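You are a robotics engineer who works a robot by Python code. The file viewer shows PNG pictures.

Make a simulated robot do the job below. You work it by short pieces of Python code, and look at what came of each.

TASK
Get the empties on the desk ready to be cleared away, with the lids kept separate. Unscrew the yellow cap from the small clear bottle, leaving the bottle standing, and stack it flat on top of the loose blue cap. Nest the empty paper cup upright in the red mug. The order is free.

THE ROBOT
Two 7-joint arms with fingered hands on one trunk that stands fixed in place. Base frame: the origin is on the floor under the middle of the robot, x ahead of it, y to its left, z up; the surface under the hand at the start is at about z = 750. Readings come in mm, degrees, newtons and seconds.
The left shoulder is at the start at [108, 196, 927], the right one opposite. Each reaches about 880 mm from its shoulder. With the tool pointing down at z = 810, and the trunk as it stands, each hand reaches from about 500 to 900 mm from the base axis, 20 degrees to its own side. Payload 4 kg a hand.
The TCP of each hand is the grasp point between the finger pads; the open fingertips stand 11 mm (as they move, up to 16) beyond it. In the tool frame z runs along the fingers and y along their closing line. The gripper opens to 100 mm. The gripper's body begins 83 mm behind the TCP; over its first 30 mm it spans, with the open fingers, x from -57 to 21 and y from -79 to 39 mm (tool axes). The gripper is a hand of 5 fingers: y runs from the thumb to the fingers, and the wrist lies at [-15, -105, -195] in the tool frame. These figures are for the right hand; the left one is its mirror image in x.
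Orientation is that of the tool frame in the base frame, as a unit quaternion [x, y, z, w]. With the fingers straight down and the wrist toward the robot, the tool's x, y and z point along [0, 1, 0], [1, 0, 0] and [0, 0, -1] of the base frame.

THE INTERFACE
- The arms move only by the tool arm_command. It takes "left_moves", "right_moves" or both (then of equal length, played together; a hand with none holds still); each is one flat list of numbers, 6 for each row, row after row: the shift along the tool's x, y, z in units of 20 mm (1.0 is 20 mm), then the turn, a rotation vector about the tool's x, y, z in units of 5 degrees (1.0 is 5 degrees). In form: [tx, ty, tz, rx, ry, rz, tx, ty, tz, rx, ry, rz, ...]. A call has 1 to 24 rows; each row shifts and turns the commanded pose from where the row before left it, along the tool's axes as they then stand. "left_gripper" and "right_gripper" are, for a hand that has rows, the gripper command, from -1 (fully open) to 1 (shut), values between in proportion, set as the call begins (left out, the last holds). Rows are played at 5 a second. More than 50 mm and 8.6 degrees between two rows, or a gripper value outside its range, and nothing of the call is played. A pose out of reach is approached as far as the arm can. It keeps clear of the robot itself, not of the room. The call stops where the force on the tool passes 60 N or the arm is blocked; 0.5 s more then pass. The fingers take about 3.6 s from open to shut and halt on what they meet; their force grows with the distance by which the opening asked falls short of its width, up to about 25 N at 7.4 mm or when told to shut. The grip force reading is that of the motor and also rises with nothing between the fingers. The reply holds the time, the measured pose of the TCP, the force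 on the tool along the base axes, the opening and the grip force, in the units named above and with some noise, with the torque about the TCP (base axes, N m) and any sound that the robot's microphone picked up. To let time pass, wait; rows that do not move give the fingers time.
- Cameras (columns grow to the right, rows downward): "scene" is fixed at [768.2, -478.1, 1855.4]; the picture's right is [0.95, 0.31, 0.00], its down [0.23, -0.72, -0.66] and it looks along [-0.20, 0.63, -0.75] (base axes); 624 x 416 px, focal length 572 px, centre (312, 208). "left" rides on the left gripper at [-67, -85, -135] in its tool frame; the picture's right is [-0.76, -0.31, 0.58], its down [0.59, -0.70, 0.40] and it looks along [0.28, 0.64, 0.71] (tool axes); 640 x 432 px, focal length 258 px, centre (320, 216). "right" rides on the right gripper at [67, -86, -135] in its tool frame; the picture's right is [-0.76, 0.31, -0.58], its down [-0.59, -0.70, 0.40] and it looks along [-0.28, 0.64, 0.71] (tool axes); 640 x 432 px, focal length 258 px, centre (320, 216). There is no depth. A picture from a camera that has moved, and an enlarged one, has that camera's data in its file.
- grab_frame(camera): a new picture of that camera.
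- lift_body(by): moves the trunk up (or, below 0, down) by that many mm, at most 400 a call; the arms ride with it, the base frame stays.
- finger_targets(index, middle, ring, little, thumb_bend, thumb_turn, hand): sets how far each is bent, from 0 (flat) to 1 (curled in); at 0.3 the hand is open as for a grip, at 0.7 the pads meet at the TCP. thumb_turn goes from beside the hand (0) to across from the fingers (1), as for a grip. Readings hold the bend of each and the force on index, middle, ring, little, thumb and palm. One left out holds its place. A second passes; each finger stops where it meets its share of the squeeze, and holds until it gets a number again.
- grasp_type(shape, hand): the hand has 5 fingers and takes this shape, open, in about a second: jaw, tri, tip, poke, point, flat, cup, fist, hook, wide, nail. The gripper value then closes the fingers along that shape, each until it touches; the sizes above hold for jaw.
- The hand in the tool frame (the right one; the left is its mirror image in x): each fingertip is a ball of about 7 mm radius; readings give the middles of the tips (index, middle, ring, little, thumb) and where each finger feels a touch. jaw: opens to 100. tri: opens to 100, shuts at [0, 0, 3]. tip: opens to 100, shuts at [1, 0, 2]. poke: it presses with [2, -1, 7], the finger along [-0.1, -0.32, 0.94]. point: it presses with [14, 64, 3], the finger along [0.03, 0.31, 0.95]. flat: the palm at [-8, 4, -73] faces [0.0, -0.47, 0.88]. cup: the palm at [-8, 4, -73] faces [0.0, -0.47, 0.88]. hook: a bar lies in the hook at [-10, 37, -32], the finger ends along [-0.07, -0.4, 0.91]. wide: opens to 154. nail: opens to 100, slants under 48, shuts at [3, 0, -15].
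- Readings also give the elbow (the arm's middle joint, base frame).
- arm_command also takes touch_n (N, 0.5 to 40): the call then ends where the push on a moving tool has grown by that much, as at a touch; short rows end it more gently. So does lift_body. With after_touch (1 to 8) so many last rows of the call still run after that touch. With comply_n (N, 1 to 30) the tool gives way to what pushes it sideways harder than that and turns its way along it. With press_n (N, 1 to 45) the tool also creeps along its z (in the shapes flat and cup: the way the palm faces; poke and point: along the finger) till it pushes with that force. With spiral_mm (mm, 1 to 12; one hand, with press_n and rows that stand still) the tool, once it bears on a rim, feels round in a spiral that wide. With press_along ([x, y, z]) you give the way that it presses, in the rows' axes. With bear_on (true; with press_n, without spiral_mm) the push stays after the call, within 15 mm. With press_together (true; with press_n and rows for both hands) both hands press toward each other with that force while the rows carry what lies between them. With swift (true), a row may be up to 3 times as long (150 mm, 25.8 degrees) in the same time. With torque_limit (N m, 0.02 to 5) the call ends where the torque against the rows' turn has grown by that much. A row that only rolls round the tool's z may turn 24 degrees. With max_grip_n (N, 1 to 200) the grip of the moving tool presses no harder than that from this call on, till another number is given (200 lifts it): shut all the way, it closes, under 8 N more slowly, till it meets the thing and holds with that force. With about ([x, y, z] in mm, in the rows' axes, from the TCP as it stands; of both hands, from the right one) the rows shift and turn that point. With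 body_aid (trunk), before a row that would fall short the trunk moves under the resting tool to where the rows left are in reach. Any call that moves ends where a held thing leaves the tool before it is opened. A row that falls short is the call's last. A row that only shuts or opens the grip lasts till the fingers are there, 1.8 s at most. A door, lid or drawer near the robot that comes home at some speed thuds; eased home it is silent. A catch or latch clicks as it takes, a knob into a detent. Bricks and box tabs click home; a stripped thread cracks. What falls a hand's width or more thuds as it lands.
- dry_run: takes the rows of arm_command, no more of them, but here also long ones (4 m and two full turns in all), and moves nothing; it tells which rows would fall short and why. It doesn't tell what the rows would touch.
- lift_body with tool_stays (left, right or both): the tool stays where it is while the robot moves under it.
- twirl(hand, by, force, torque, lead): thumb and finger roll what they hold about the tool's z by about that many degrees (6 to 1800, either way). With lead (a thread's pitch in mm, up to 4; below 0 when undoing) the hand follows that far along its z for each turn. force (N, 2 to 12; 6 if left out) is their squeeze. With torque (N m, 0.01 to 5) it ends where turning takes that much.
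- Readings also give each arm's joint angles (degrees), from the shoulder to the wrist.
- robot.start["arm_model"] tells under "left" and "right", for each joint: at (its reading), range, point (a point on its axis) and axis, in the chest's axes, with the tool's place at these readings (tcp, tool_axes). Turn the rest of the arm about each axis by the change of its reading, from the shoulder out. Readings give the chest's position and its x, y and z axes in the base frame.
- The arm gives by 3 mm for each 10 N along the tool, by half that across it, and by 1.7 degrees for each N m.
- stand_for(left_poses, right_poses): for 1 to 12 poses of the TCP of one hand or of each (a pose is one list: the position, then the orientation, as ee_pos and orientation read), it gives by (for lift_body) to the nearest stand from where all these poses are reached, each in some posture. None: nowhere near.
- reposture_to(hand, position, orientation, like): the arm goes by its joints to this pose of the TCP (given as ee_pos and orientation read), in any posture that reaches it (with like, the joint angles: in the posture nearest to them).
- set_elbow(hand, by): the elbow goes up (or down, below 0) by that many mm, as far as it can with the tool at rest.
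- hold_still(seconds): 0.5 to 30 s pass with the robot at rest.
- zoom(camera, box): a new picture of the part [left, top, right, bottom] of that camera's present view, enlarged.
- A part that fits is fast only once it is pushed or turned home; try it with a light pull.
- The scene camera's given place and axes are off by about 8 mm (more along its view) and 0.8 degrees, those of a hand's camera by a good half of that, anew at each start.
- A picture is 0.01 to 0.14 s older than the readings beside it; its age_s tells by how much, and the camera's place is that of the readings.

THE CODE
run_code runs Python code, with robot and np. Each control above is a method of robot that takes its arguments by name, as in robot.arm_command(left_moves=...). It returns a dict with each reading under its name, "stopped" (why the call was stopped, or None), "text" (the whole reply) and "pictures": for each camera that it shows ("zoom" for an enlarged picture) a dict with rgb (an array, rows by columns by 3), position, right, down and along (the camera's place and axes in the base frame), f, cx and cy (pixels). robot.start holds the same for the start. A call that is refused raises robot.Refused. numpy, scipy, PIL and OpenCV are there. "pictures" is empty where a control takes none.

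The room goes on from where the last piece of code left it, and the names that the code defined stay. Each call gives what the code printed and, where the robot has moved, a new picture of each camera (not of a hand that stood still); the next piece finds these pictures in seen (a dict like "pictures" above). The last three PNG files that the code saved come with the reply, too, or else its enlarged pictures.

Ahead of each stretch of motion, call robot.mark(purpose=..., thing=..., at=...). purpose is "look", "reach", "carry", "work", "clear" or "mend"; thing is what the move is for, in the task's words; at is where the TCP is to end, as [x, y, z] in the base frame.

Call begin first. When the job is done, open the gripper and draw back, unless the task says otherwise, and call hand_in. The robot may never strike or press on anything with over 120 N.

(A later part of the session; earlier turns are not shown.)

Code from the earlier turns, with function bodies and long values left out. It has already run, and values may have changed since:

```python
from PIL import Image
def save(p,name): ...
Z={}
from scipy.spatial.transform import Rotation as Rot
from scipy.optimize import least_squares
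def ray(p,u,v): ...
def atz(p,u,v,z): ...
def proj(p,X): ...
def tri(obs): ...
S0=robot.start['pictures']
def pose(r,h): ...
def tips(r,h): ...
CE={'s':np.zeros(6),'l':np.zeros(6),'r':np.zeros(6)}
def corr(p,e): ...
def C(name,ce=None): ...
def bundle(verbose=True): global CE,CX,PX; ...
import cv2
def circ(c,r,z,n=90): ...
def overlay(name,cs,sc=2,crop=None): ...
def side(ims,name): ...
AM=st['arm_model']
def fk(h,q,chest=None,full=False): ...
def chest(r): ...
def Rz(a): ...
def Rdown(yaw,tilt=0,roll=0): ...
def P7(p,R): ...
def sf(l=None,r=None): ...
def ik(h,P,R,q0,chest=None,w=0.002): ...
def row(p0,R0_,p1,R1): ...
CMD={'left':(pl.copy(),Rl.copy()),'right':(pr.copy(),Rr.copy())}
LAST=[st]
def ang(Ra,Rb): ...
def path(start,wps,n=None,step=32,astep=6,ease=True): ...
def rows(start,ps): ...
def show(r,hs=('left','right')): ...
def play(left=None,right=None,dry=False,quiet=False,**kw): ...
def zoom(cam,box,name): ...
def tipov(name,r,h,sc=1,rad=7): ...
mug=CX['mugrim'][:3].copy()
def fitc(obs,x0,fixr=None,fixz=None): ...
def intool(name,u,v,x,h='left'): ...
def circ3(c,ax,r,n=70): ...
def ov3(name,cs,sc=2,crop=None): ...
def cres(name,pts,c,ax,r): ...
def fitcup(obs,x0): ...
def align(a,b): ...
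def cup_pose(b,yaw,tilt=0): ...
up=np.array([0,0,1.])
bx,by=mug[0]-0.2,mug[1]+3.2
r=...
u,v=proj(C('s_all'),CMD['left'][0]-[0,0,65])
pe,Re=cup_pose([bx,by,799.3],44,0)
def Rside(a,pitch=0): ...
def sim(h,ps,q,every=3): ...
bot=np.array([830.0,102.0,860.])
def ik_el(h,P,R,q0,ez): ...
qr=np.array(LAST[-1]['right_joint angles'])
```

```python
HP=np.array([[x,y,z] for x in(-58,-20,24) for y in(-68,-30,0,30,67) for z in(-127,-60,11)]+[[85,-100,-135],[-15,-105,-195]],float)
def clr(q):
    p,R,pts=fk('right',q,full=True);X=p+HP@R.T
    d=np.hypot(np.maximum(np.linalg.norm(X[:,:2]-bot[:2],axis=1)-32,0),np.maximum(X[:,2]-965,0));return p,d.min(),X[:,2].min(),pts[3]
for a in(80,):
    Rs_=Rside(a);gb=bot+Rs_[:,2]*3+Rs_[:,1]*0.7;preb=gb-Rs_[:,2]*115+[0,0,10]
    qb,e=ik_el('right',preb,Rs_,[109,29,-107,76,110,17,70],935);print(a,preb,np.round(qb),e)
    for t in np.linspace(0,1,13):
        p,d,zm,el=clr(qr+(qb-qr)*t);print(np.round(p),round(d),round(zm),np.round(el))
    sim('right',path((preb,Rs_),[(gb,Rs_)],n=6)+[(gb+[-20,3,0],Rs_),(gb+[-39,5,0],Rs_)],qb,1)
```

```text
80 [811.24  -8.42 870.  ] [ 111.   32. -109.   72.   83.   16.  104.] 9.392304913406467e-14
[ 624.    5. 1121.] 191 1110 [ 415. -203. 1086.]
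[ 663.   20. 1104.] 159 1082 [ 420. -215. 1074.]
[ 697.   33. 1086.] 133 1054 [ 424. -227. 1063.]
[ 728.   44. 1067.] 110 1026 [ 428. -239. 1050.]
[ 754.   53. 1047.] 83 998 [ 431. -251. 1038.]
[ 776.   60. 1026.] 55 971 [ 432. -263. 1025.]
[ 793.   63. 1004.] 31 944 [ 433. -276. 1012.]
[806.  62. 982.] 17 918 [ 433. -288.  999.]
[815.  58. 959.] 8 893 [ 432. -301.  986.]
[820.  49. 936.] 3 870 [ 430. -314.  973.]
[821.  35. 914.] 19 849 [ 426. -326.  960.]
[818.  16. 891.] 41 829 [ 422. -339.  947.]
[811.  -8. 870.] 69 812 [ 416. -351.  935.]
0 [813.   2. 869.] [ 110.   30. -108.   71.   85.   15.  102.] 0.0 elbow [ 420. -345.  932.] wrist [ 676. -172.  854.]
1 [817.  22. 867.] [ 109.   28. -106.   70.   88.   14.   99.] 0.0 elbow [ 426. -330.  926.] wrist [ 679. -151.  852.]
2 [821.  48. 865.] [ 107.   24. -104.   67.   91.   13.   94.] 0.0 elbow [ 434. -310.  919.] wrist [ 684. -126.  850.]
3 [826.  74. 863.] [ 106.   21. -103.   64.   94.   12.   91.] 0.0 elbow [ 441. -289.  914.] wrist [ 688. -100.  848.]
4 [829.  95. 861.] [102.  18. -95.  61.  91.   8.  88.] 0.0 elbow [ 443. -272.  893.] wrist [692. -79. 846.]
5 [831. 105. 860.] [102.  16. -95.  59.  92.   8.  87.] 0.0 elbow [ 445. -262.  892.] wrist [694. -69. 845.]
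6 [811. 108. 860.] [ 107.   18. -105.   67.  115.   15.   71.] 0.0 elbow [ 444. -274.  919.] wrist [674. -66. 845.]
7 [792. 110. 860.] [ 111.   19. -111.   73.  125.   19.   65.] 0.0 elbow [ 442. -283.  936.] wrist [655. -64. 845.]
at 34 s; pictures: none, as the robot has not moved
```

```python
Rs_=Rside(78);gb=bot+Rs_[:,2]*3+Rs_[:,1]*0.7
for preb in([775,-30,885],[755,-35,890]):
    preb=np.array(preb,float);qb,e=ik_el('right',preb,Rs_,[109,29,-107,76,110,17,70],960);print(preb,np.round(qb),e)
    out=[clr(qr+(qb-qr)*t) for t in np.linspace(0,1,25)];print(min(o[1] for o in out),min(o[2] for o in out),[np.round(o[0]) for o in out[::6]])
sim('right',path((preb,Rs_),[(gb-Rs_[:,2]*70+[0,0,3],Rs_),(gb,Rs_)],n=8)+[(gb+[-20,3,0],Rs_),(gb+[-39,5,0],Rs_)],qb,1)
```

```text
[775. -30. 885.] [ 116.   39. -114.   86.  109.   18.   80.] 4.476035677778246e-13
0.0 826.9989267652992 [array([ 624.,    5., 1121.]), array([ 701.,   52., 1068.]), array([ 740.,   77., 1005.]), array([760.,  57., 944.]), array([775., -30., 885.])]
[755. -35. 890.] [ 117.   42. -112.   91.  117.   17.   71.] 3.734049358715638e-13
7.719353947171952 831.9989267652987 [array([ 624.,    5., 1121.]), array([ 691.,   52., 1069.]), array([ 720.,   78., 1006.]), array([735.,  56., 948.]), array([755., -35., 890.])]
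0 [764. -29. 886.] [ 115.   40. -111.   89.  115.   17.   73.] 0.0 elbow [ 387. -397.  955.] wrist [ 621. -198.  871.]
1 [781. -15. 878.] [ 113.   37. -110.   84.  111.   16.   76.] 0.0 elbow [ 400. -379.  946.] wrist [ 637. -184.  863.]
2 [798.   4. 870.] [ 111.   33. -109.   78.  108.   16.   79.] 0.0 elbow [ 414. -356.  937.] wrist [ 655. -165.  855.]
3 [812.  25. 865.] [ 110.   28. -108.   73.  106.   16.   81.] 0.0 elbow [ 425. -333.  930.] wrist [ 668. -144.  850.]
4 [820.  47. 862.] [ 107.   25. -105.   69.  106.   14.   79.] 0.0 elbow [ 433. -313.  919.] wrist [ 677. -122.  847.]
5 [827.  72. 861.] [ 105.   21. -101.   65.  108.   12.   75.] 0.0 elbow [ 440. -291.  908.] wrist [684. -97. 846.]
6 [831.  94. 860.] [ 104.   18. -100.   62.  111.   11.   72.] 0.0 elbow [ 444. -272.  904.] wrist [687. -75. 845.]
7 [831. 105. 860.] [ 104.   16. -101.   61.  113.   12.   71.] 0.0 elbow [ 446. -263.  905.] wrist [688. -64. 845.]
8 [811. 108. 860.] [ 109.   18. -108.   68.  126.   18.   63.] 0.0 elbow [ 445. -273.  926.] wrist [668. -61. 845.]
9 [792. 110. 860.] [ 112.   19. -112.   74.  133.   22.   59.] 0.0 elbow [ 442. -282.  941.] wrist [649. -59. 845.]
at 34 s; pictures: none, as the robot has not moved
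```

```python
for a in(70,78):
  for preb in([730,-40,885],[740,-70,885],[760,-80,880],[720,-60,885],[785,-70,875],[790,-50,870]):
    preb=np.array(preb,float);qb,e=ik_el('right',preb,Rside(a),[109,29,-107,76,110,17,70],945)
    out=[clr(qr+(qb-qr)*t) for t in np.linspace(0,1,25)];print(a,preb,np.round(qb),round(e,1),round(min(o[1] for o in out)),round(min(o[2] for o in out)),np.round(out[12][0]))
```

```text
70 [730. -40. 885.] [ 113.   46. -108.  103.  152.   26.   32.] 0.0 43 827 [ 650.  111. 1013.]
70 [740. -70. 885.] [ 114.   49. -108.  100.  145.   22.   39.] 0.0 41 827 [ 671.   87. 1009.]
70 [760. -80. 880.] [ 114.   47. -109.   95.  136.   20.   49.] 0.0 27 822 [ 695.   76. 1004.]
70 [720. -60. 885.] [ 114.   50. -108.  105.  150.   25.   34.] 0.0 54 827 [ 653.   96. 1012.]
70 [785. -70. 875.] [ 113.   43. -110.   89.  131.   19.   56.] 0.0 7 817 [ 713.   81. 1000.]
70 [790. -50. 870.] [ 113.   40. -111.   87.  133.   21.   54.] 0.0 0 812 [709.  96. 998.]
78 [730. -40. 885.] [ 113.   47. -108.   98.  126.   17.   58.] 0.0 31 827 [ 696.   77. 1002.]
78 [740. -70. 885.] [ 114.   49. -109.   95.  109.   14.   75.] 0.0 31 827 [ 731.   45. 1006.]
78 [760. -80. 880.] [ 114.   47. -110.   89.   94.   15.   91.] 0.0 44 822 [ 763.   30. 1010.]
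78 [720. -60. 885.] [ 114.   50. -108.  100.  122.   16.   61.] 0.0 36 827 [ 702.   60. 1002.]
78 [785. -70. 875.] [ 113.   42. -111.   82.   87.   16.  100.] 0.0 38 817 [ 783.   33. 1011.]
78 [790. -50. 870.] [ 113.   39. -112.   81.   93.   17.   94.] 0.0 15 812 [ 775.   52. 1003.]
at 34 s; pictures: none, as the robot has not moved
```

```python
robot.mark(purpose='clear',thing='empty paper cup',at=[650.,520.,985.])
r=play(left=[CMD['left']],left_gripper=-1,max_grip_n=200)
T=np.array(r['left_fingertips'])
if T[0,1]>53.5 and T[4,1]<-55.5 and T[2,1]>52:
    p0,R0c=CMD['left']
    ps=path(CMD['left'],[(p0+[-1,-1,28],R0c),(p0+[-14,-30,58],Rdown(38,5)),([650,520,985],Rdown(22,4))],n=11)
    r=play(left=ps)
    zoom('scene',[350,100,458,185],'s_cup10')
```

```text
t 34.2 stopped None chest [89.6, 0.8, 932.3]
left pos [661.4 664.1 903.4] err [-0.26 -0.72  0.89] aerr [-0.01  0.15 -0.3 ] F [0.5, 0.9, -0.5] T [0.02, 0.0, 0.0] w 81.9 gf 0.0 [0.5, 0.0, 0.1, 0.0, 0.3, 0.0]
   q [130.1, 60.4, -96.0, 45.7, 67.9, -73.5, 27.2] elbow [290.0, 478.5, 998.3] bend [0.37, 0.37, 0.41, 0.31, 0.37, 0.98]
   tips [[-5.2, 48.1, 2.0], [11.0, 47.7, 4.1], [27.5, 42.9, 0.5], [42.9, 53.1, -20.4], [0.5, -49.0, 3.2]]
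  >> left joints allow a turn about the tool's z of [30.0, -40.0]
at 34 s; pictures: scene, left
```

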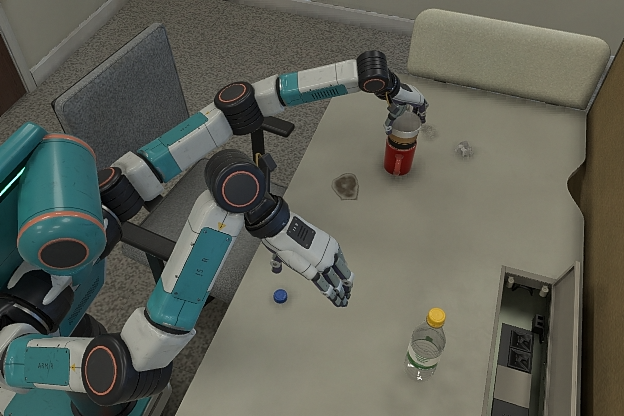

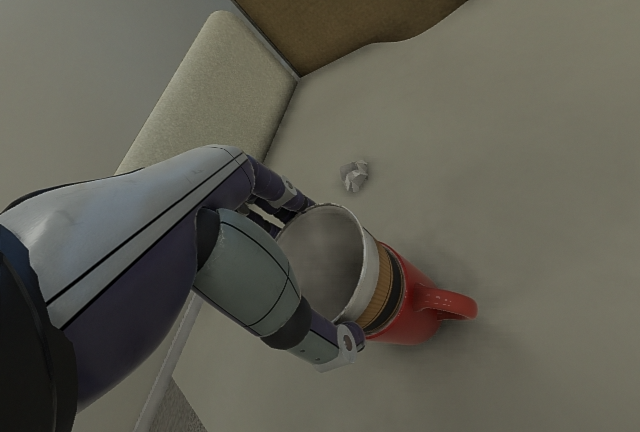

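```python
r=play(left=[CMD['left']]*4,left_gripper=-1);print(r['left_shape'])
T=np.array(r['left_fingertips'])
if T[0,1]>53.5 and T[4,1]<-55.5 and T[2,1]>52:
    p0,R0c=CMD['left']
    ps=path(CMD['left'],[(p0+[-1,-1,28],R0c),(p0+[-14,-30,58],Rdown(38,5)),([650,520,985],Rdown(22,4))],n=11)
    r=play(left=ps)
    zoom('scene',[350,100,458,185],'s_cup10')
```

```text
t 35.6 stopped None chest [89.6, 0.8, 932.3]
left pos [661.3 664.1 903.3] err [-0.36 -0.72  0.79] aerr [-0.01  0.15 -0.3 ] F [0.3, 0.8, 0.3] T [0.02, -0.01, 0.02] w 99.6 gf 0.1 [0.0, 0.1, 0.0, 0.0, 0.0, 0.1]
   q [130.1, 60.4, -96.0, 45.7, 67.9, -73.6, 27.2] elbow [290.0, 477.9, 999.6] bend [0.3, 0.3, 0.3, 0.31, 0.28, 0.98]
   tips [[-6.9, 55.8, 0.1], [10.6, 57.0, 4.1], [26.4, 56.8, -0.4], [42.9, 53.1, -20.4], [0.5, -58.6, 3.2]]
  >> left joints allow a turn about the tool's z of [30.0, -40.0]
jaw
t 38.2 stopped None chest [89.9, 0.8, 931.6]
left pos [648.2 519.9 987. ] err [-1.8 -0.1  2. ] aerr [0.19 0.07 0.28] F [0.6, 0.2, 0.2] T [-0.03, 0.0, 0.03] w 99.6 gf 0.0 [0.0, 0.1, 0.1, 0.0, 0.0, 0.0]
   q [138.5, 64.7, -91.0, 71.2, 75.0, -83.4, 25.5] elbow [259.4, 495.0, 1015.5] bend [0.3, 0.3, 0.3, 0.31, 0.28, 0.98]
   tips [[-6.9, 55.8, 0.1], [10.6, 57.0, 4.1], [26.4, 56.8, -0.4], [42.9, 53.1, -20.4], [0.5, -58.6, 3.2]]
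  >> left joints allow a turn about the tool's z of [60.0, -90.0]
at 38 s; pictures: scene, left, s_cup10.png
```

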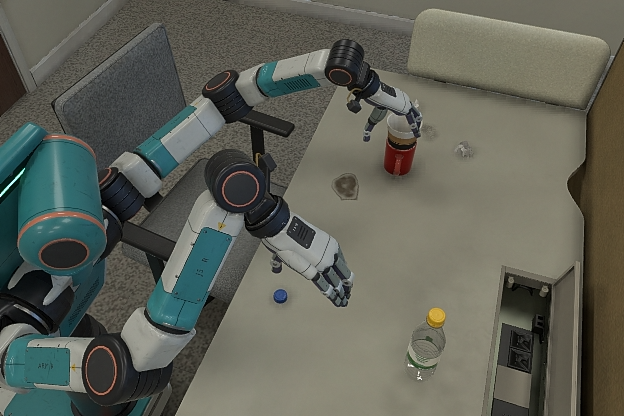

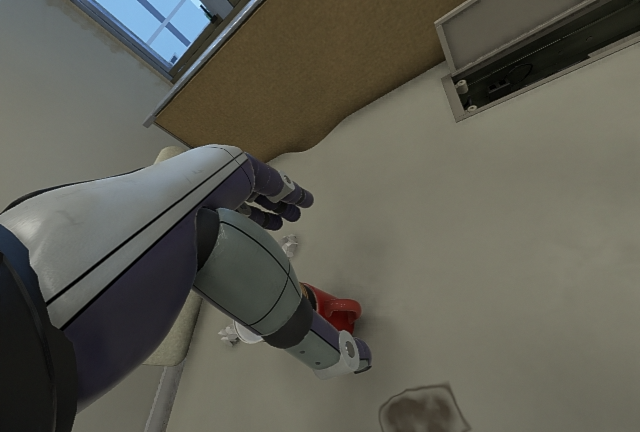

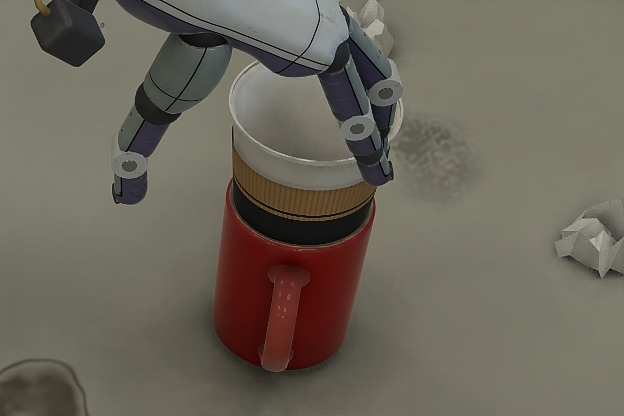

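```python
preb=np.array([725,-55,885.]);Rp=Rside(70)
qb,e=ik_el('right',preb,Rp,[109,29,-107,76,110,17,70],950);print(qb,e)
Rs_=Rside(74);gb=bot+Rs_[:,2]*3+Rs_[:,1]*0.7
robot.mark(purpose='reach',thing='small clear bottle',at=[float(x) for x in gb])
r=robot.reposture_to(hand='right',position=[float(x) for x in preb],orientation=[float(x) for x in Rot.from_matrix(Rp).as_quat()],like=[float(x) for x in qb])
LAST.append(r);CMD['right']=(preb,Rp);show(r,['right'])
```

```text
[ 114.94   48.55 -109.72  104.14  148.68   25.87   35.72] 3.930521929321586e-13
t 42.0 stopped None chest [89.3, 0.8, 931.9]
right pos [724.6 -54.8 883.7] err [-0.4  0.2 -1.3] aerr [-0.09 -0.16  0.26] F [0.3, -0.4, -0.6] T [0.01, 0.05, 0.02] w 100.0 gf 0.1 [0.0, 0.0, 0.0, 0.0, 0.0, 0.1]
   q [113.9, 48.8, -108.1, 104.0, 149.3, 25.3, 34.1] elbow [357.4, -434.1, 944.5] bend [0.3, 0.3, 0.3, 0.3, 0.3, 0.98]
   tips [[6.2, 55.2, 0.3], [-10.5, 57.3, 3.8], [-27.7, 57.2, -0.3], [-42.3, 53.0, -21.8], [0.0, -58.0, 3.2]]
at 42 s; pictures: scene, right
```

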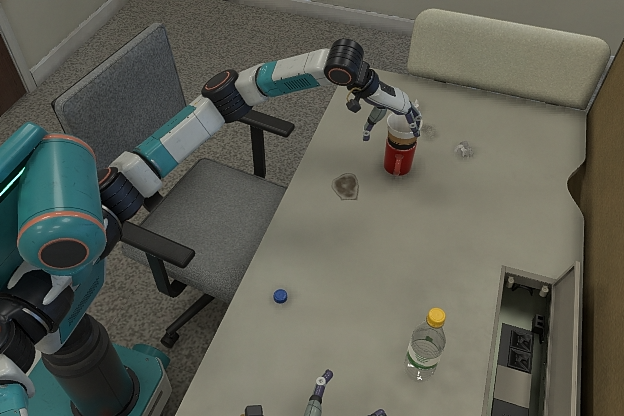

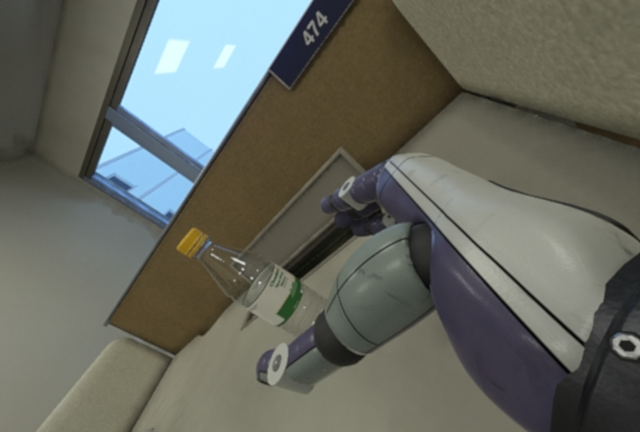

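```python
Z['r_now']=seen['right'];Z['r_0']=S0['right']
print('corner',atz(C('r_now'),462,92,750),atz(C('r_now'),640,150,750),atz(C('r_0'),310,412,750))
zoom('right',[140,205,247,277],'r_cap2');zoom('right',[160,215,360,350],'r_bot2');zoom('scene',[290,346,394,416],'s_rh2')
B=PX['ycap'];bc=[(B,15,964),(B,15.5,951),(B,32,862),(B,32,815)]
print(proj(C('s_rh2'),tips(LAST[-1],'right')))
side([overlay('r_cap2',bc,2,crop=[170,90,470,380]),overlay('r_bot2',bc,2,crop=[200,100,560,420])],'o1.png')
```

```text
corner [1152.01 -249.14  750.  ] [ 805.8  -248.32  750.  ] [ 588.27 -272.77  750.  ]
[[541.06 398.32]
 [547.95 415.79]
 [534.04 448.94]
 [476.95 515.84]
 [232.54 170.34]]
at 42 s; pictures: r_bot2.png, s_rh2.png, o1.png
```

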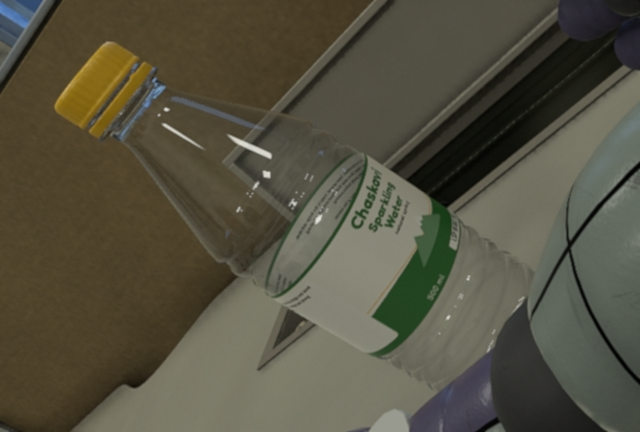

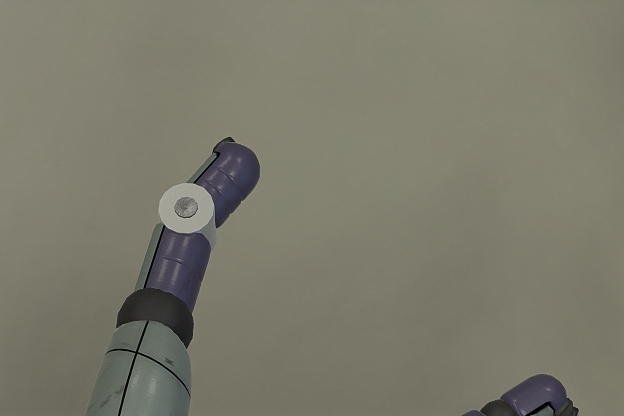

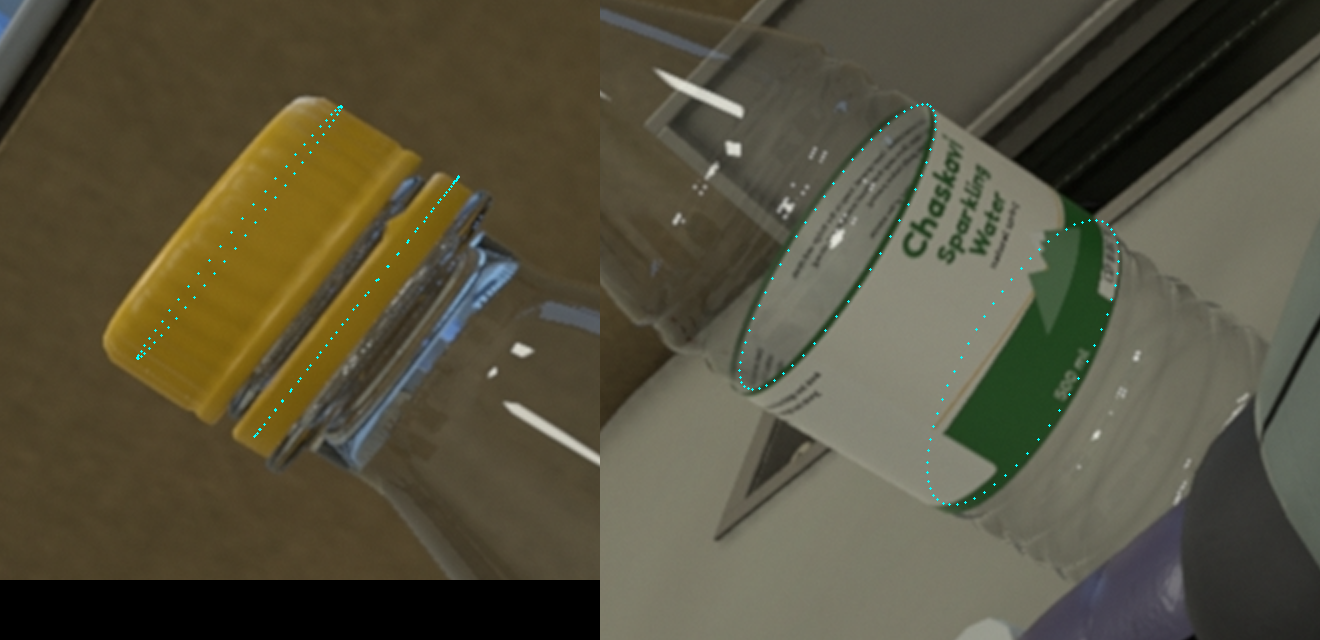

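```python
def aty(p,u,v,y):
    o,d=ray(p,u,v);return o+d*(y-o[1])/d[1]
im=np.asarray(S0['right']['rgb']).astype(np.uint8)[300:432,260:460]
Image.fromarray(np.clip(cv2.resize(im,None,fx=5,fy=5,interpolation=cv2.INTER_CUBIC)*1.6,0,255).astype(np.uint8)).save('o1.png')
for uv in[(308,400),(312,412),(340,421),(385,429),(408,405),(414,340)]: print(uv,aty(C('r_0'),*uv,-250),aty(C('r_0'),*uv,-275))
print('left panel',[aty(C('s_all'),u,v,1088) for u,v in[(408,72),(416,15),(430,10)]])
print(fk('right',LAST[-1]['right_joint angles'],full=True)[2]);print(LAST[-1]['text'])
zoom('right',[430,40,640,180],'r_panel');zoom('scene',[255,20,405,120],'s_wrist')
```

```text
(308, 400) [ 601.82 -250.    766.87] [ 606.46 -275.    728.93]
(312, 412) [ 585.93 -250.    789.27] [ 589.32 -275.    753.08]
(340, 421) [ 583.7  -250.    866.97] [ 586.93 -275.    836.85]
(385, 429) [ 587.56 -250.    956.54] [ 591.08 -275.    933.41]
(408, 405) [ 617.29 -250.    989.48] [ 623.14 -275.    968.93]
(414, 340) [ 698.63 -250.    991.93] [ 710.83 -275.    971.57]
left panel [array([ 595.2 , 1088.  ,  765.34]), array([ 590.94, 1088.  ,  965.32]), array([ 628.76, 1088.  ,  988.63])]
[[ 109.04 -125.01  927.11]
 [ 109.02 -195.91  927.12]
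 [ 176.31 -273.41  934.91]
 [ 356.13 -435.2   946.21]
 [ 438.27 -372.69  922.67]
 [ 560.22 -202.63  871.37]
 [ 606.34 -172.62  871.55]]
time_s: 42.0
left_ee_pos: [646.9, 520.6, 987.4]
left_orientation: [0.556, 0.83, 0.028, 0.018]
left_contact_force: [0.4, 0.0, -0.4]
left_wrist_torque: [-0.05, -0.01, 0.0]
left_grip_width: 99.6
left_finger_force: 0.0
left_shape: jaw
left_bend: [0.3, 0.3, 0.3, 0.31, 0.28, 0.98]
left_finger forces: [0.0, 0.0, 0.0, 0.0, 0.1, 0.1]
left_fingertips: [[-6.9, 55.8, 0.1], [10.6, 57.0, 4.1], [26.4, 56.8, -0.4], [42.9, 53.1, -20.4], [0.5, -58.6, 3.2]]
left_joint angles: [138.4, 64.7, -90.9, 71.2, 75.0, -83.3, 25.5]
left_elbow: [255.7, 497.1, 1015.6]
right_ee_pos: [724.6, -54.8, 883.7]
right_orientation: [0.578, 0.408, 0.579, -0.406]
right_contact_force: [0.3, -0.4, -0.6]
right_wrist_torque: [0.01, 0.05, 0.02]
right_grip_width: 100.0
right_finger_force: 0.1
right_shape: jaw
right_bend: [0.3, 0.3, 0.3, 0.3, 0.3, 0.98]
right_finger forces: [0.0, 0.0, 0.0, 0.0, 0.0, 0.1]
right_fingertips: [[6.2, 55.2, 0.3], [-10.5, 57.3, 3.8], [-27.7, 57.2, -0.3], [-42.3, 53.0, -21.8], [0.0, -58.0, 3.2]]
right_joint angles: [113.9, 48.8, -108.1, 104.0, 149.3, 25.3, 34.1]
right_elbow: [357.4, -434.1, 944.5]
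trunk travel left (down, up): [-129.0, 618.0]
chest position: [89.3, 0.8, 931.9]
chest axes: [[0.9543, 0.0017, -0.2989], [-0.0018, 1.0, -0.0001], [0.2989, 0.0006, 0.9543]]
at 42 s; pictures: o1.png, r_panel.png, s_wrist.png
```

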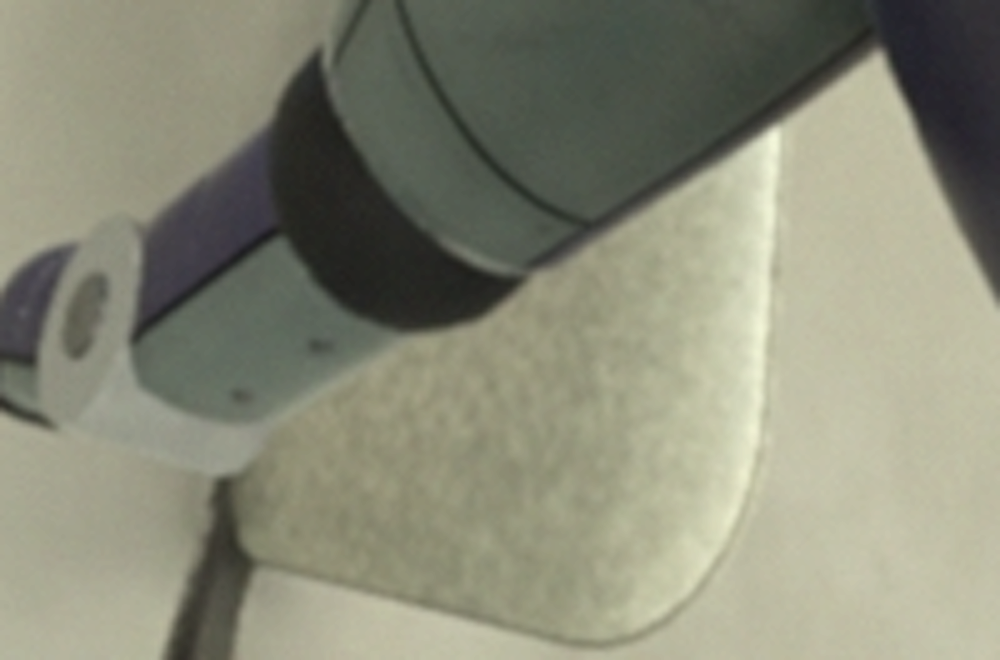

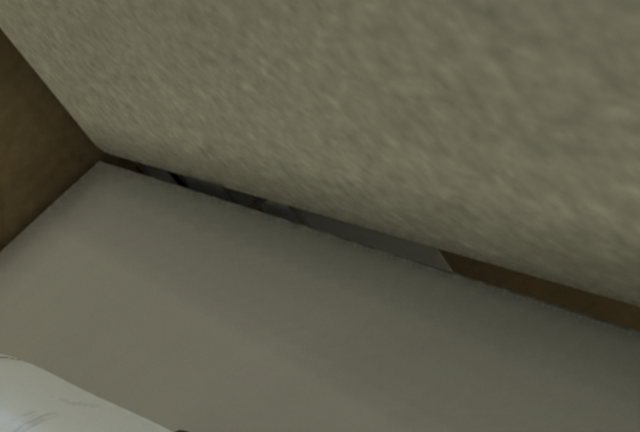

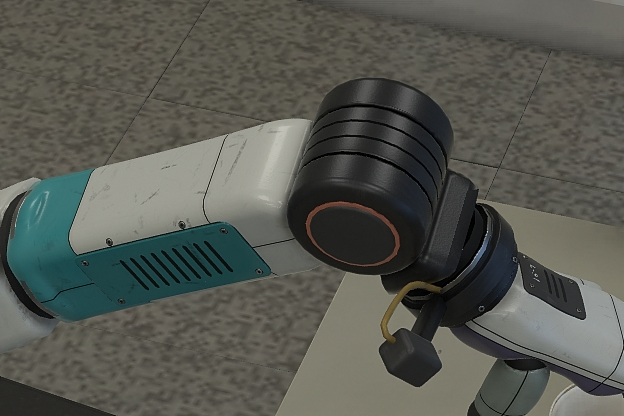

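```python
def panel_clear(q):
    pts=fk('right',q,full=True)[2];ax=(pts[4]-pts[5])/np.linalg.norm(pts[4]-pts[5])
    X=np.array([pts[5]+ax*t for t in np.linspace(0,310,32)])
    d=np.linalg.norm(np.maximum(np.maximum([585,-285,750]-X,X-[1150,-251,990]),0),axis=1);return d.min()-38
Rs_=Rside(62);gb=bot+Rs_[:,2]*3+Rs_[:,1]*0.7;gb[2]=853
mid=gb-Rs_[:,2]*75+[0,0,4]
psr=path(CMD['right'],[([752,-8,872],Rside(64)),(mid,Rs_)],n=7)
for p,R in [CMD['right']]+psr+[(gb-Rs_[:,2]*35,Rs_),(gb,Rs_),(gb+[-39,5,0],Rs_)]:
    o=[]
    for ez in(890,940,990):
        q,e=ik_el('right',p,R,LAST[-1]['right_joint angles'],ez);o.append((round(panel_clear(q)),round(q[4]),round(e,1)))
    print(np.round(p),o)
play(right=psr+[(gb,Rs_),(gb+[-39,5,0],Rs_)],dry=True)
```

```text
[725. -55. 885.] [(11, 164, np.float64(0.7)), (11, 151, np.float64(0.0)), (11, 142, np.float64(0.0))]
[729. -47. 883.] [(16, 164, np.float64(0.7)), (16, 153, np.float64(0.0)), (16, 145, np.float64(0.0))]
[737. -31. 879.] [(23, 164, np.float64(0.8)), (23, 156, np.float64(0.0)), (24, 149, np.float64(0.0))]
[749. -13. 873.] [(29, 164, np.float64(0.9)), (28, 159, np.float64(0.0)), (30, 154, np.float64(0.0))]
[762.   4. 868.] [(29, 164, np.float64(0.5)), (29, 159, np.float64(0.0)), (31, 156, np.float64(0.0))]
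[777.  20. 863.] [(28, 164, np.float64(0.0)), (27, 159, np.float64(0.0)), (31, 157, np.float64(0.0))]
[790.  32. 859.] [(27, 163, np.float64(0.0)), (27, 159, np.float64(0.0)), (32, 158, np.float64(0.0))]
[797.  38. 857.] [(26, 163, np.float64(0.0)), (26, 159, np.float64(0.0)), (33, 158, np.float64(0.0))]
[816.  73. 853.] [(32, 162, np.float64(0.0)), (34, 160, np.float64(0.0)), (46, 160, np.float64(0.0))]
[832. 104. 853.] [(42, 162, np.float64(0.0)), (46, 161, np.float64(0.0)), (65, 162, np.float64(0.0))]
[793. 109. 853.] [(48, 164, np.float64(0.6)), (49, 164, np.float64(0.2)), (60, 164, np.float64(1.4))]
every row is in reach
right fingertips at the last pose, as now bent (base frame): [[842.0, 83.0, 859.0], [845.0, 86.0, 842.0], [843.0, 83.0, 825.0], [830.0, 66.0, 810.0], [743.0, 139.0, 853.0]]
at 42 s; pictures: scene
```

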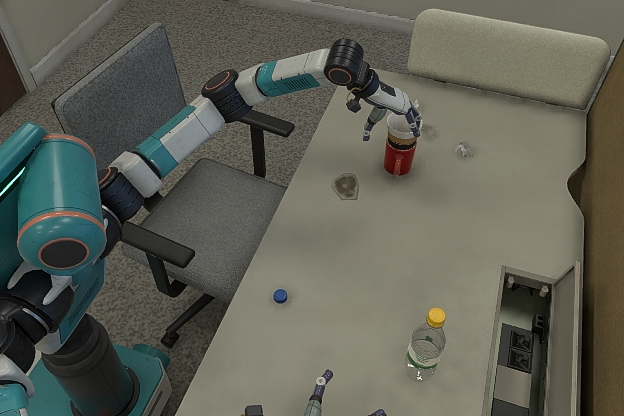

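```python
Rs_=Rside(64);gb=bot+Rs_[:,2]*3+Rs_[:,1]*0.7;gb[2]=853
psr=path(CMD['right'],[([750,-8,872],Rside(65)),(gb-Rs_[:,2]*72+[-2,0,3],Rs_),(gb-Rs_[:,2]*38,Rs_)],n=10)
r=play(right=psr);print(panel_clear(r['right_joint angles']))
u,v=proj(corr(r['pictures']['right'],CE['r']) if 'right' in r['pictures'] else corr(robot.grab_frame(camera='right')['pictures']['right'],CE['r']),[830,102,880]);print(u,v)
zoom('right',[max(0,int(u-150)),int(v-110),int(u+150),int(v+110)],'r_bot3');zoom('scene',[360,300,490,416],'s_bot3')
B=PX['ycap'];bc=[(B,15,966),(B,15.5,954),(B,32,862),(B,32,815)]
side([overlay('r_bot3',bc,1),tipov('s_bot3',r,'right')],'o1.png')
```

```text
t 45.2 stopped None chest [90.0, -0.1, 932.2]
right pos [815.2  68.9 853.3] err [-0.09 -1.34  0.3 ] aerr [-0.16 -0.2   0.12] F [-0.5, 1.0, 0.4] T [0.02, -0.02, -0.02] w 100.0 gf 0.0 [0.0, 0.0, 0.1, 0.0, 0.0, 0.0]
   q [109.0, 21.3, -108.1, 78.0, 157.3, 32.7, 32.1] elbow [438.0, -292.5, 925.6] bend [0.3, 0.3, 0.3, 0.3, 0.3, 0.98]
   tips [[6.2, 55.2, 0.3], [-10.5, 57.3, 3.8], [-27.7, 57.2, -0.3], [-42.3, 53.0, -21.8], [0.0, -58.0, 3.2]]
  >> right joints allow a turn about the tool's z of [0.0, -80.0]
28.065364231542887
258.7478045088836 261.7442877700209
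at 45 s; pictures: scene, right, r_bot3.png, s_bot3.png, o1.png
```

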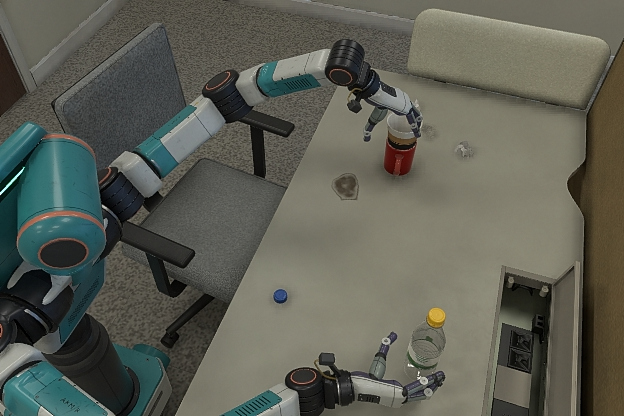

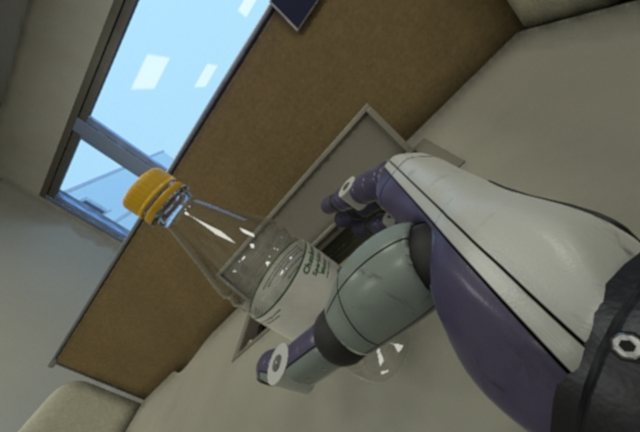

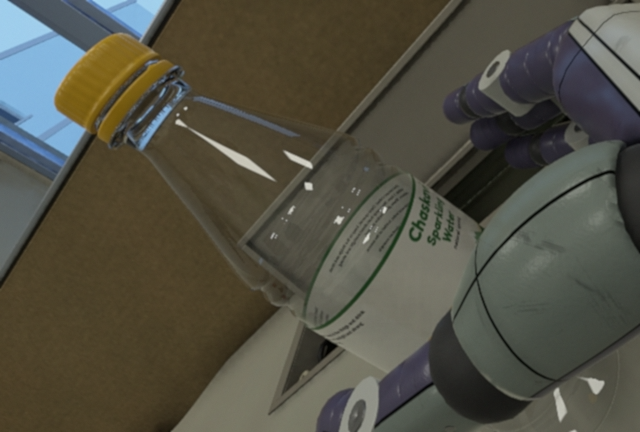

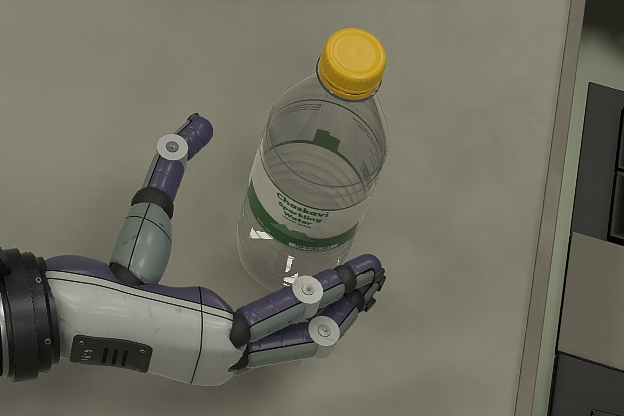

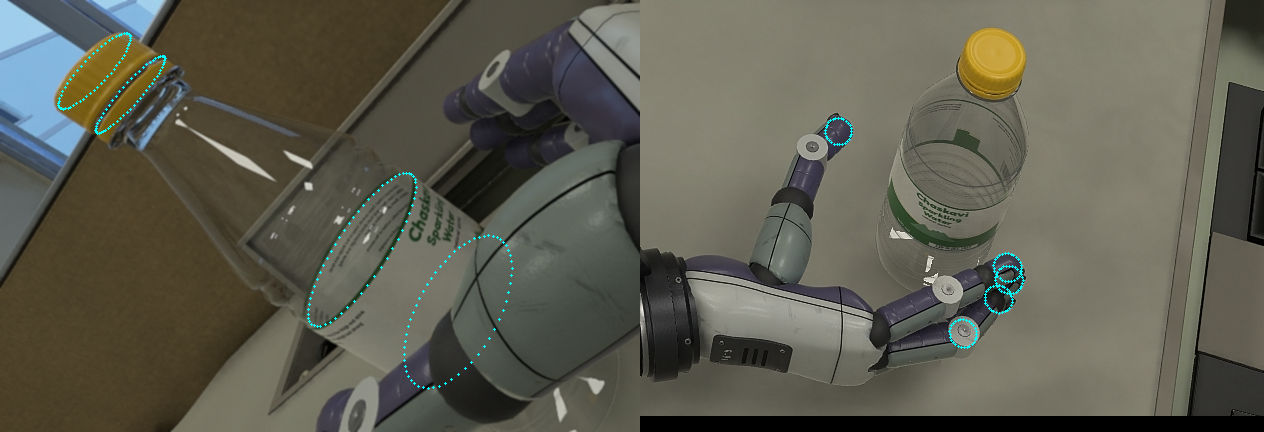

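```python
def gv(w): return float(1-w/50)
bot=np.array([829.8,102.3,853.]);gb=bot+Rs_[:,2]*8+Rs_[:,1]*0.5
r=play(right=path(CMD['right'],[(gb,Rs_)],n=5),right_gripper=gv(84),quiet=True);print(r['right_finger forces'],r['right_grip_width'])
r=play(right=[CMD['right']]*5,right_gripper=gv(58),max_grip_n=16);print(r.get('right_touch'),r.get('right_mean force'))
zoom('right',[100,150,400,370],'r_bot4');zoom('scene',[360,300,490,416],'s_bot4')
bc=[(bot,15,966),(bot,15.5,954),(bot,32,862),(bot,30,751)]
side([overlay('r_bot4',bc,1),overlay('s_bot4',bc,1)],'o1.png')
```

```text
[0.1, 0.0, 0.0, 0.0, 0.1, 0.1] 77.7
t 49.6 stopped None chest [89.8, 0.2, 932.2]
right pos [834.  106.5 854.1] err [ 0.24 -2.77  1.1 ] aerr [-0.09 -0.15  0.05] F [0.2, 1.2, 0.5] T [0.03, 0.03, 0.0] w 55.6 gf 2.2 [3.6, 0.1, 0.1, 0.1, 3.8, 0.0]
   q [107.5, 14.2, -106.7, 68.6, 158.3, 30.4, 31.7] elbow [448.9, -254.3, 918.3] bend [0.5, 0.48, 0.48, 0.44, 0.47, 0.99]
   tips [[5.9, 31.6, 4.0], [-10.4, 34.5, 3.7], [-27.3, 33.5, 0.9], [-43.0, 40.3, -14.5], [1.9, -39.4, 2.8]]
  >> right joints allow a turn about the tool's z of [0.0, -70.0]
[[7.0, 27.3, -13.8], None, None, None, [0.7, -36.0, -3.3]] [0.06, 0.0, 0.22]
at 50 s; pictures: scene, right, r_bot4.png, s_bot4.png, o1.png
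```

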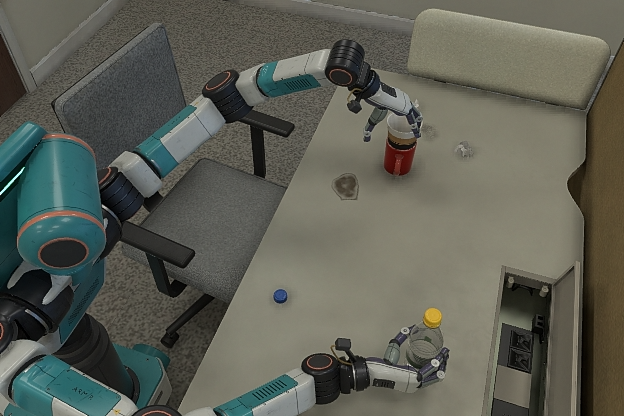

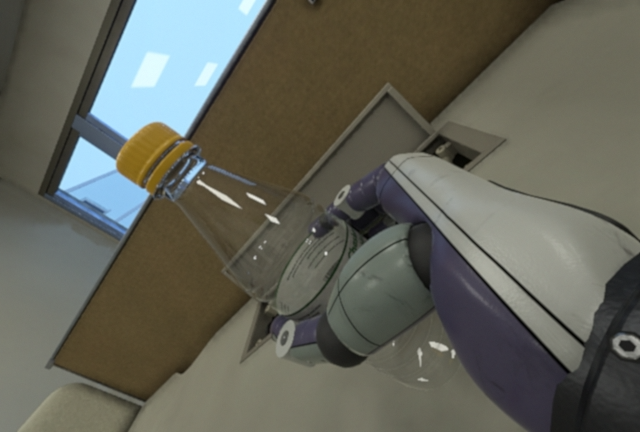

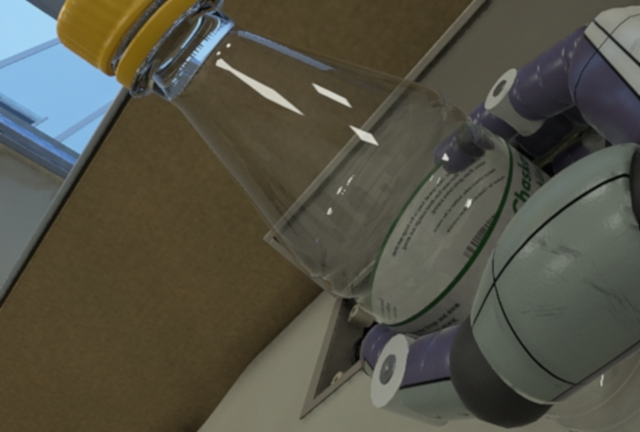

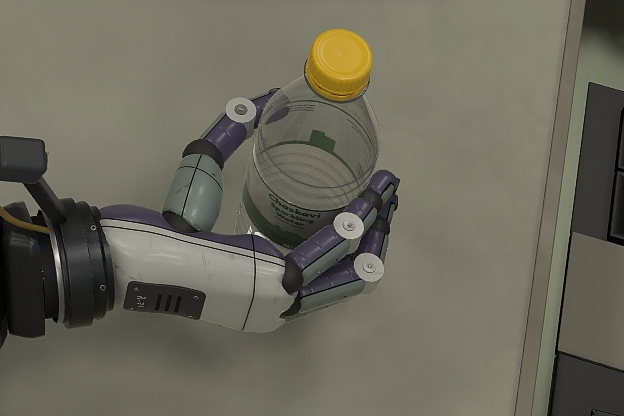

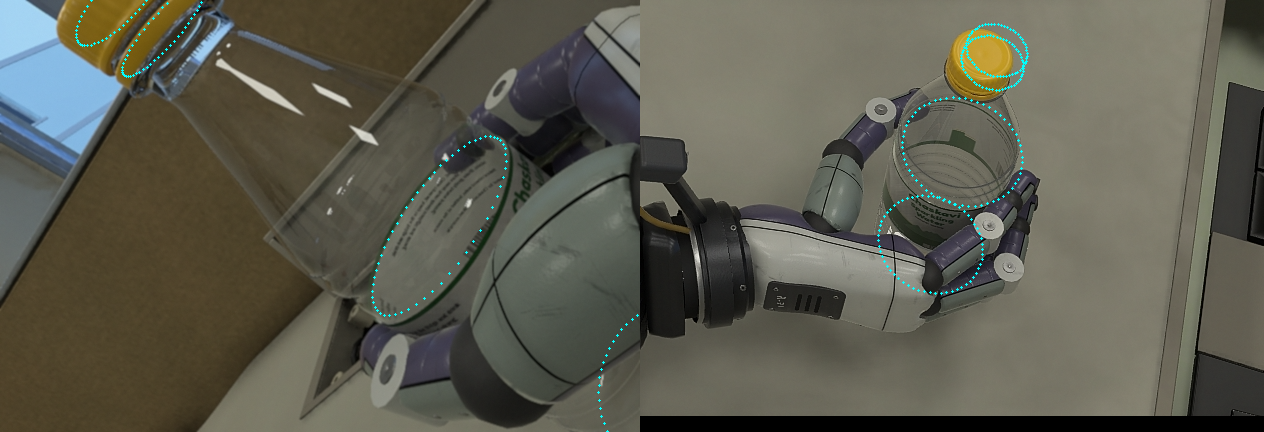

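```python
r=play(right=[CMD['right']]*5,right_gripper=1,max_grip_n=20);print(r.get('right_touch'),r.get('right_mean force'))
zoom('right',[70,100,400,370],'r_bot4');zoom('scene',[360,300,490,416],'s_bot4')
side([overlay('r_bot4',bc,1),overlay('s_bot4',bc,1)],'o1.png')
```

```text
t 51.4 stopped None chest [89.8, 0.4, 933.5]
right pos [833.9 105.9 853.8] err [ 0.14 -3.37  0.8 ] aerr [ 0.11 -0.03 -0.02] F [-0.7, 0.3, -1.4] T [0.02, -0.02, -0.04] w 51.1 gf 20.5 [17.8, 3.3, 2.7, 0.0, 22.6, 0.0]
   q [107.6, 14.0, -106.8, 68.5, 158.5, 30.4, 31.6] elbow [449.0, -251.2, 920.3] bend [0.51, 0.51, 0.5, 0.37, 0.49, 1.0]
   tips [[6.5, 30.5, 4.2], [-11.5, 31.5, 3.0], [-28.2, 32.5, -0.5], [-42.6, 47.6, -18.5], [0.0, -34.5, 2.3]]
  >> right joints allow a turn about the tool's z of [0.0, -70.0]
[[7.4, 28.3, -14.4], [-12.1, 28.0, -0.2], [-27.7, 28.3, -1.2], None, [-0.5, -32.9, -4.5]] [0.07, 0.16, 0.4]
at 51 s; pictures: scene, right, r_bot4.png, s_bot4.png, o1.png
```

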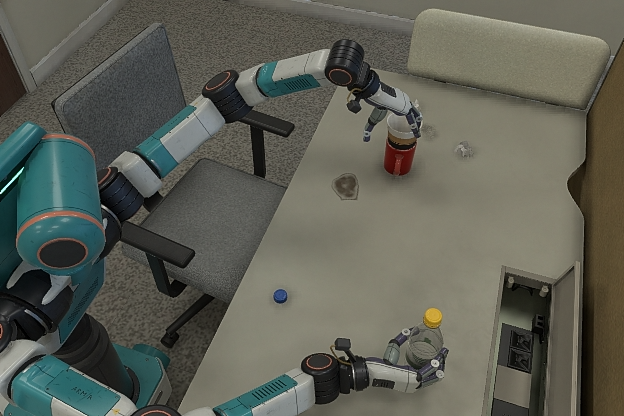

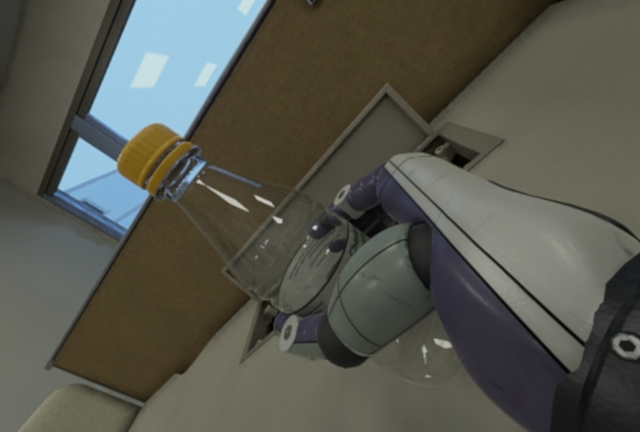

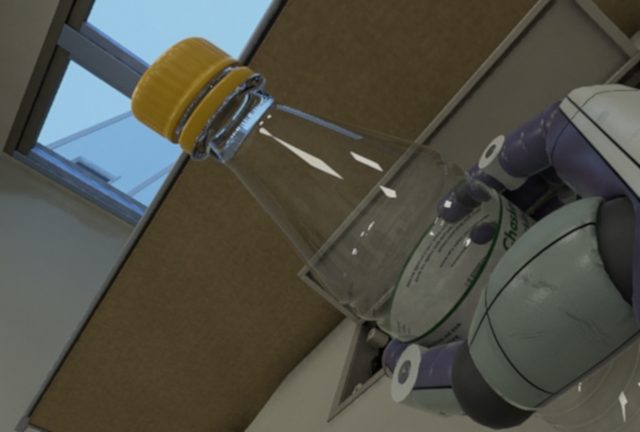

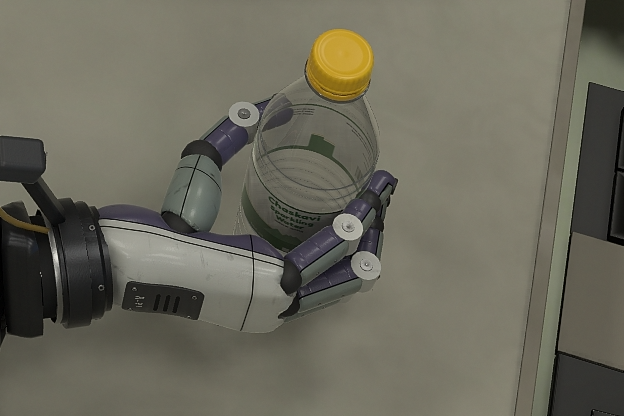

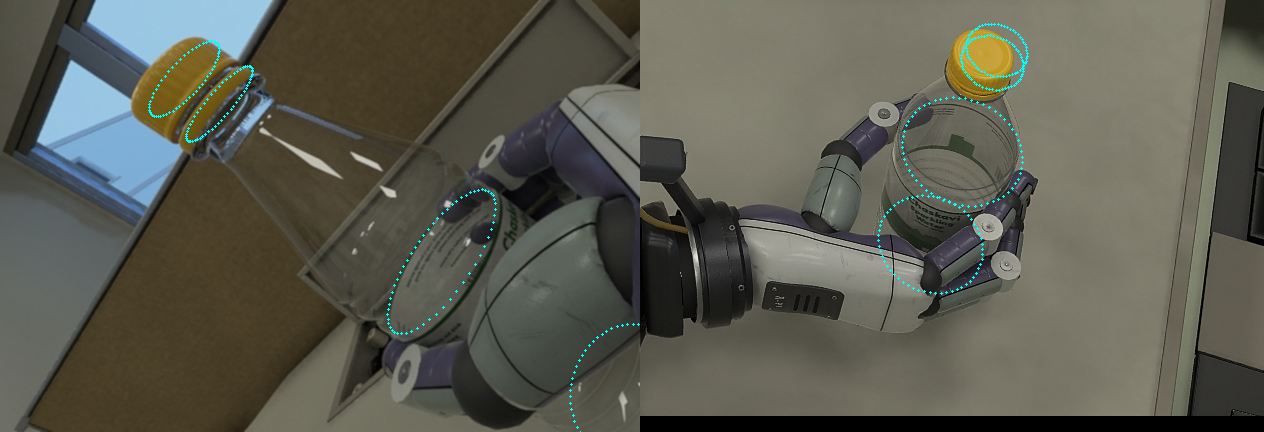

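```python
zoom('scene',[385,305,465,378],'s_bot5');zoom('right',[260,200,480,395],'r_bot5');zoom('right',[100,112,220,210],'r_cap5')
def boost(name,sc=2,crop=None): return ov3(name,[],sc,crop)
side([boost('s_bot5',2,[180,0,460,416]),boost('r_bot5',2,[100,20,540,432])],'o1.png')
def ymask(name,lo=14,hi=32):
    hsv=cv2.cvtColor(np.asarray(Z[name]['rgb']).astype(np.uint8),cv2.COLOR_RGB2HSV)
    m=((hsv[...,0]>=18)&(hsv[...,0]<=hi)&(hsv[...,1]>165)&(hsv[...,2]>70)).astype(np.uint8)
    m=cv2.morphologyEx(m,cv2.MORPH_OPEN,np.ones((3,3),np.uint8));n,l,s,_=cv2.connectedComponentsWithStats(m)
    keep=[i for i in range(1,n) if s[i,4]>0.05*s[1:,4].max()];return np.isin(l,keep)
DIRS=np.stack([np.cos(np.linspace(0,2*np.pi,36,endpoint=False)),np.sin(np.linspace(0,2*np.pi,36,endpoint=False))],1)
def support(m):
    v,u=np.nonzero(m);return (np.stack([u,v],1)@DIRS.T).max(0)+0.5
PROF=[(0,13.3),(1.6,15.0),(12,15.5),(18.5,15.8)]
def capmodel(c,ax,prof=None): return np.vstack([circ3(c-ax*d,ax,r,48) for d,r in (prof or PROF)])
def capres(name,sup,c,ax,prof=None,dp=np.zeros(3)):
    p=C(name);X=capmodel(c+dp,ax,prof);return ((proj(p,X)@DIRS.T).max(0)-sup)*((c-p['position'])@p['along'])/p['f']
names=['s_bottle','s_bot3','r_bottle','r_cap2','r_bot3'];SUP={n:support(ymask(n)) for n in names+['s_bot5','r_cap5']}
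def f(x):
    prof=[(0,x[3]-1.6),(1.6,x[3]),(x[4],x[5])];e=[]
    for i,n in enumerate(names): e+=list(capres(n,SUP[n],x[:3],up,prof,x[6+3*i:9+3*i])/0.6)+list(x[6+3*i:9+3*i]/1.5)
    return e
s=least_squares(f,[830,102,966,15,18.5,15.8]+[0]*15);print(s.x,s.cost)
side([cv2.cvtColor(ymask(n).astype(np.uint8)*255,cv2.COLOR_GRAY2RGB)[::2,::2] for n in ['s_bot5','r_cap5','r_cap2','r_bot3']],'o2.png')
```

```text
[829.43 101.89 967.29  15.17  17.56  15.59   0.25  -1.56  -0.9    0.17  -1.5   -1.02  -2.53  -0.47   0.19  -1.04  -0.1   -0.22   3.64   3.78   1.73] 40.02065538938962
at 51 s; pictures: r_cap5.png, o1.png, o2.png
```

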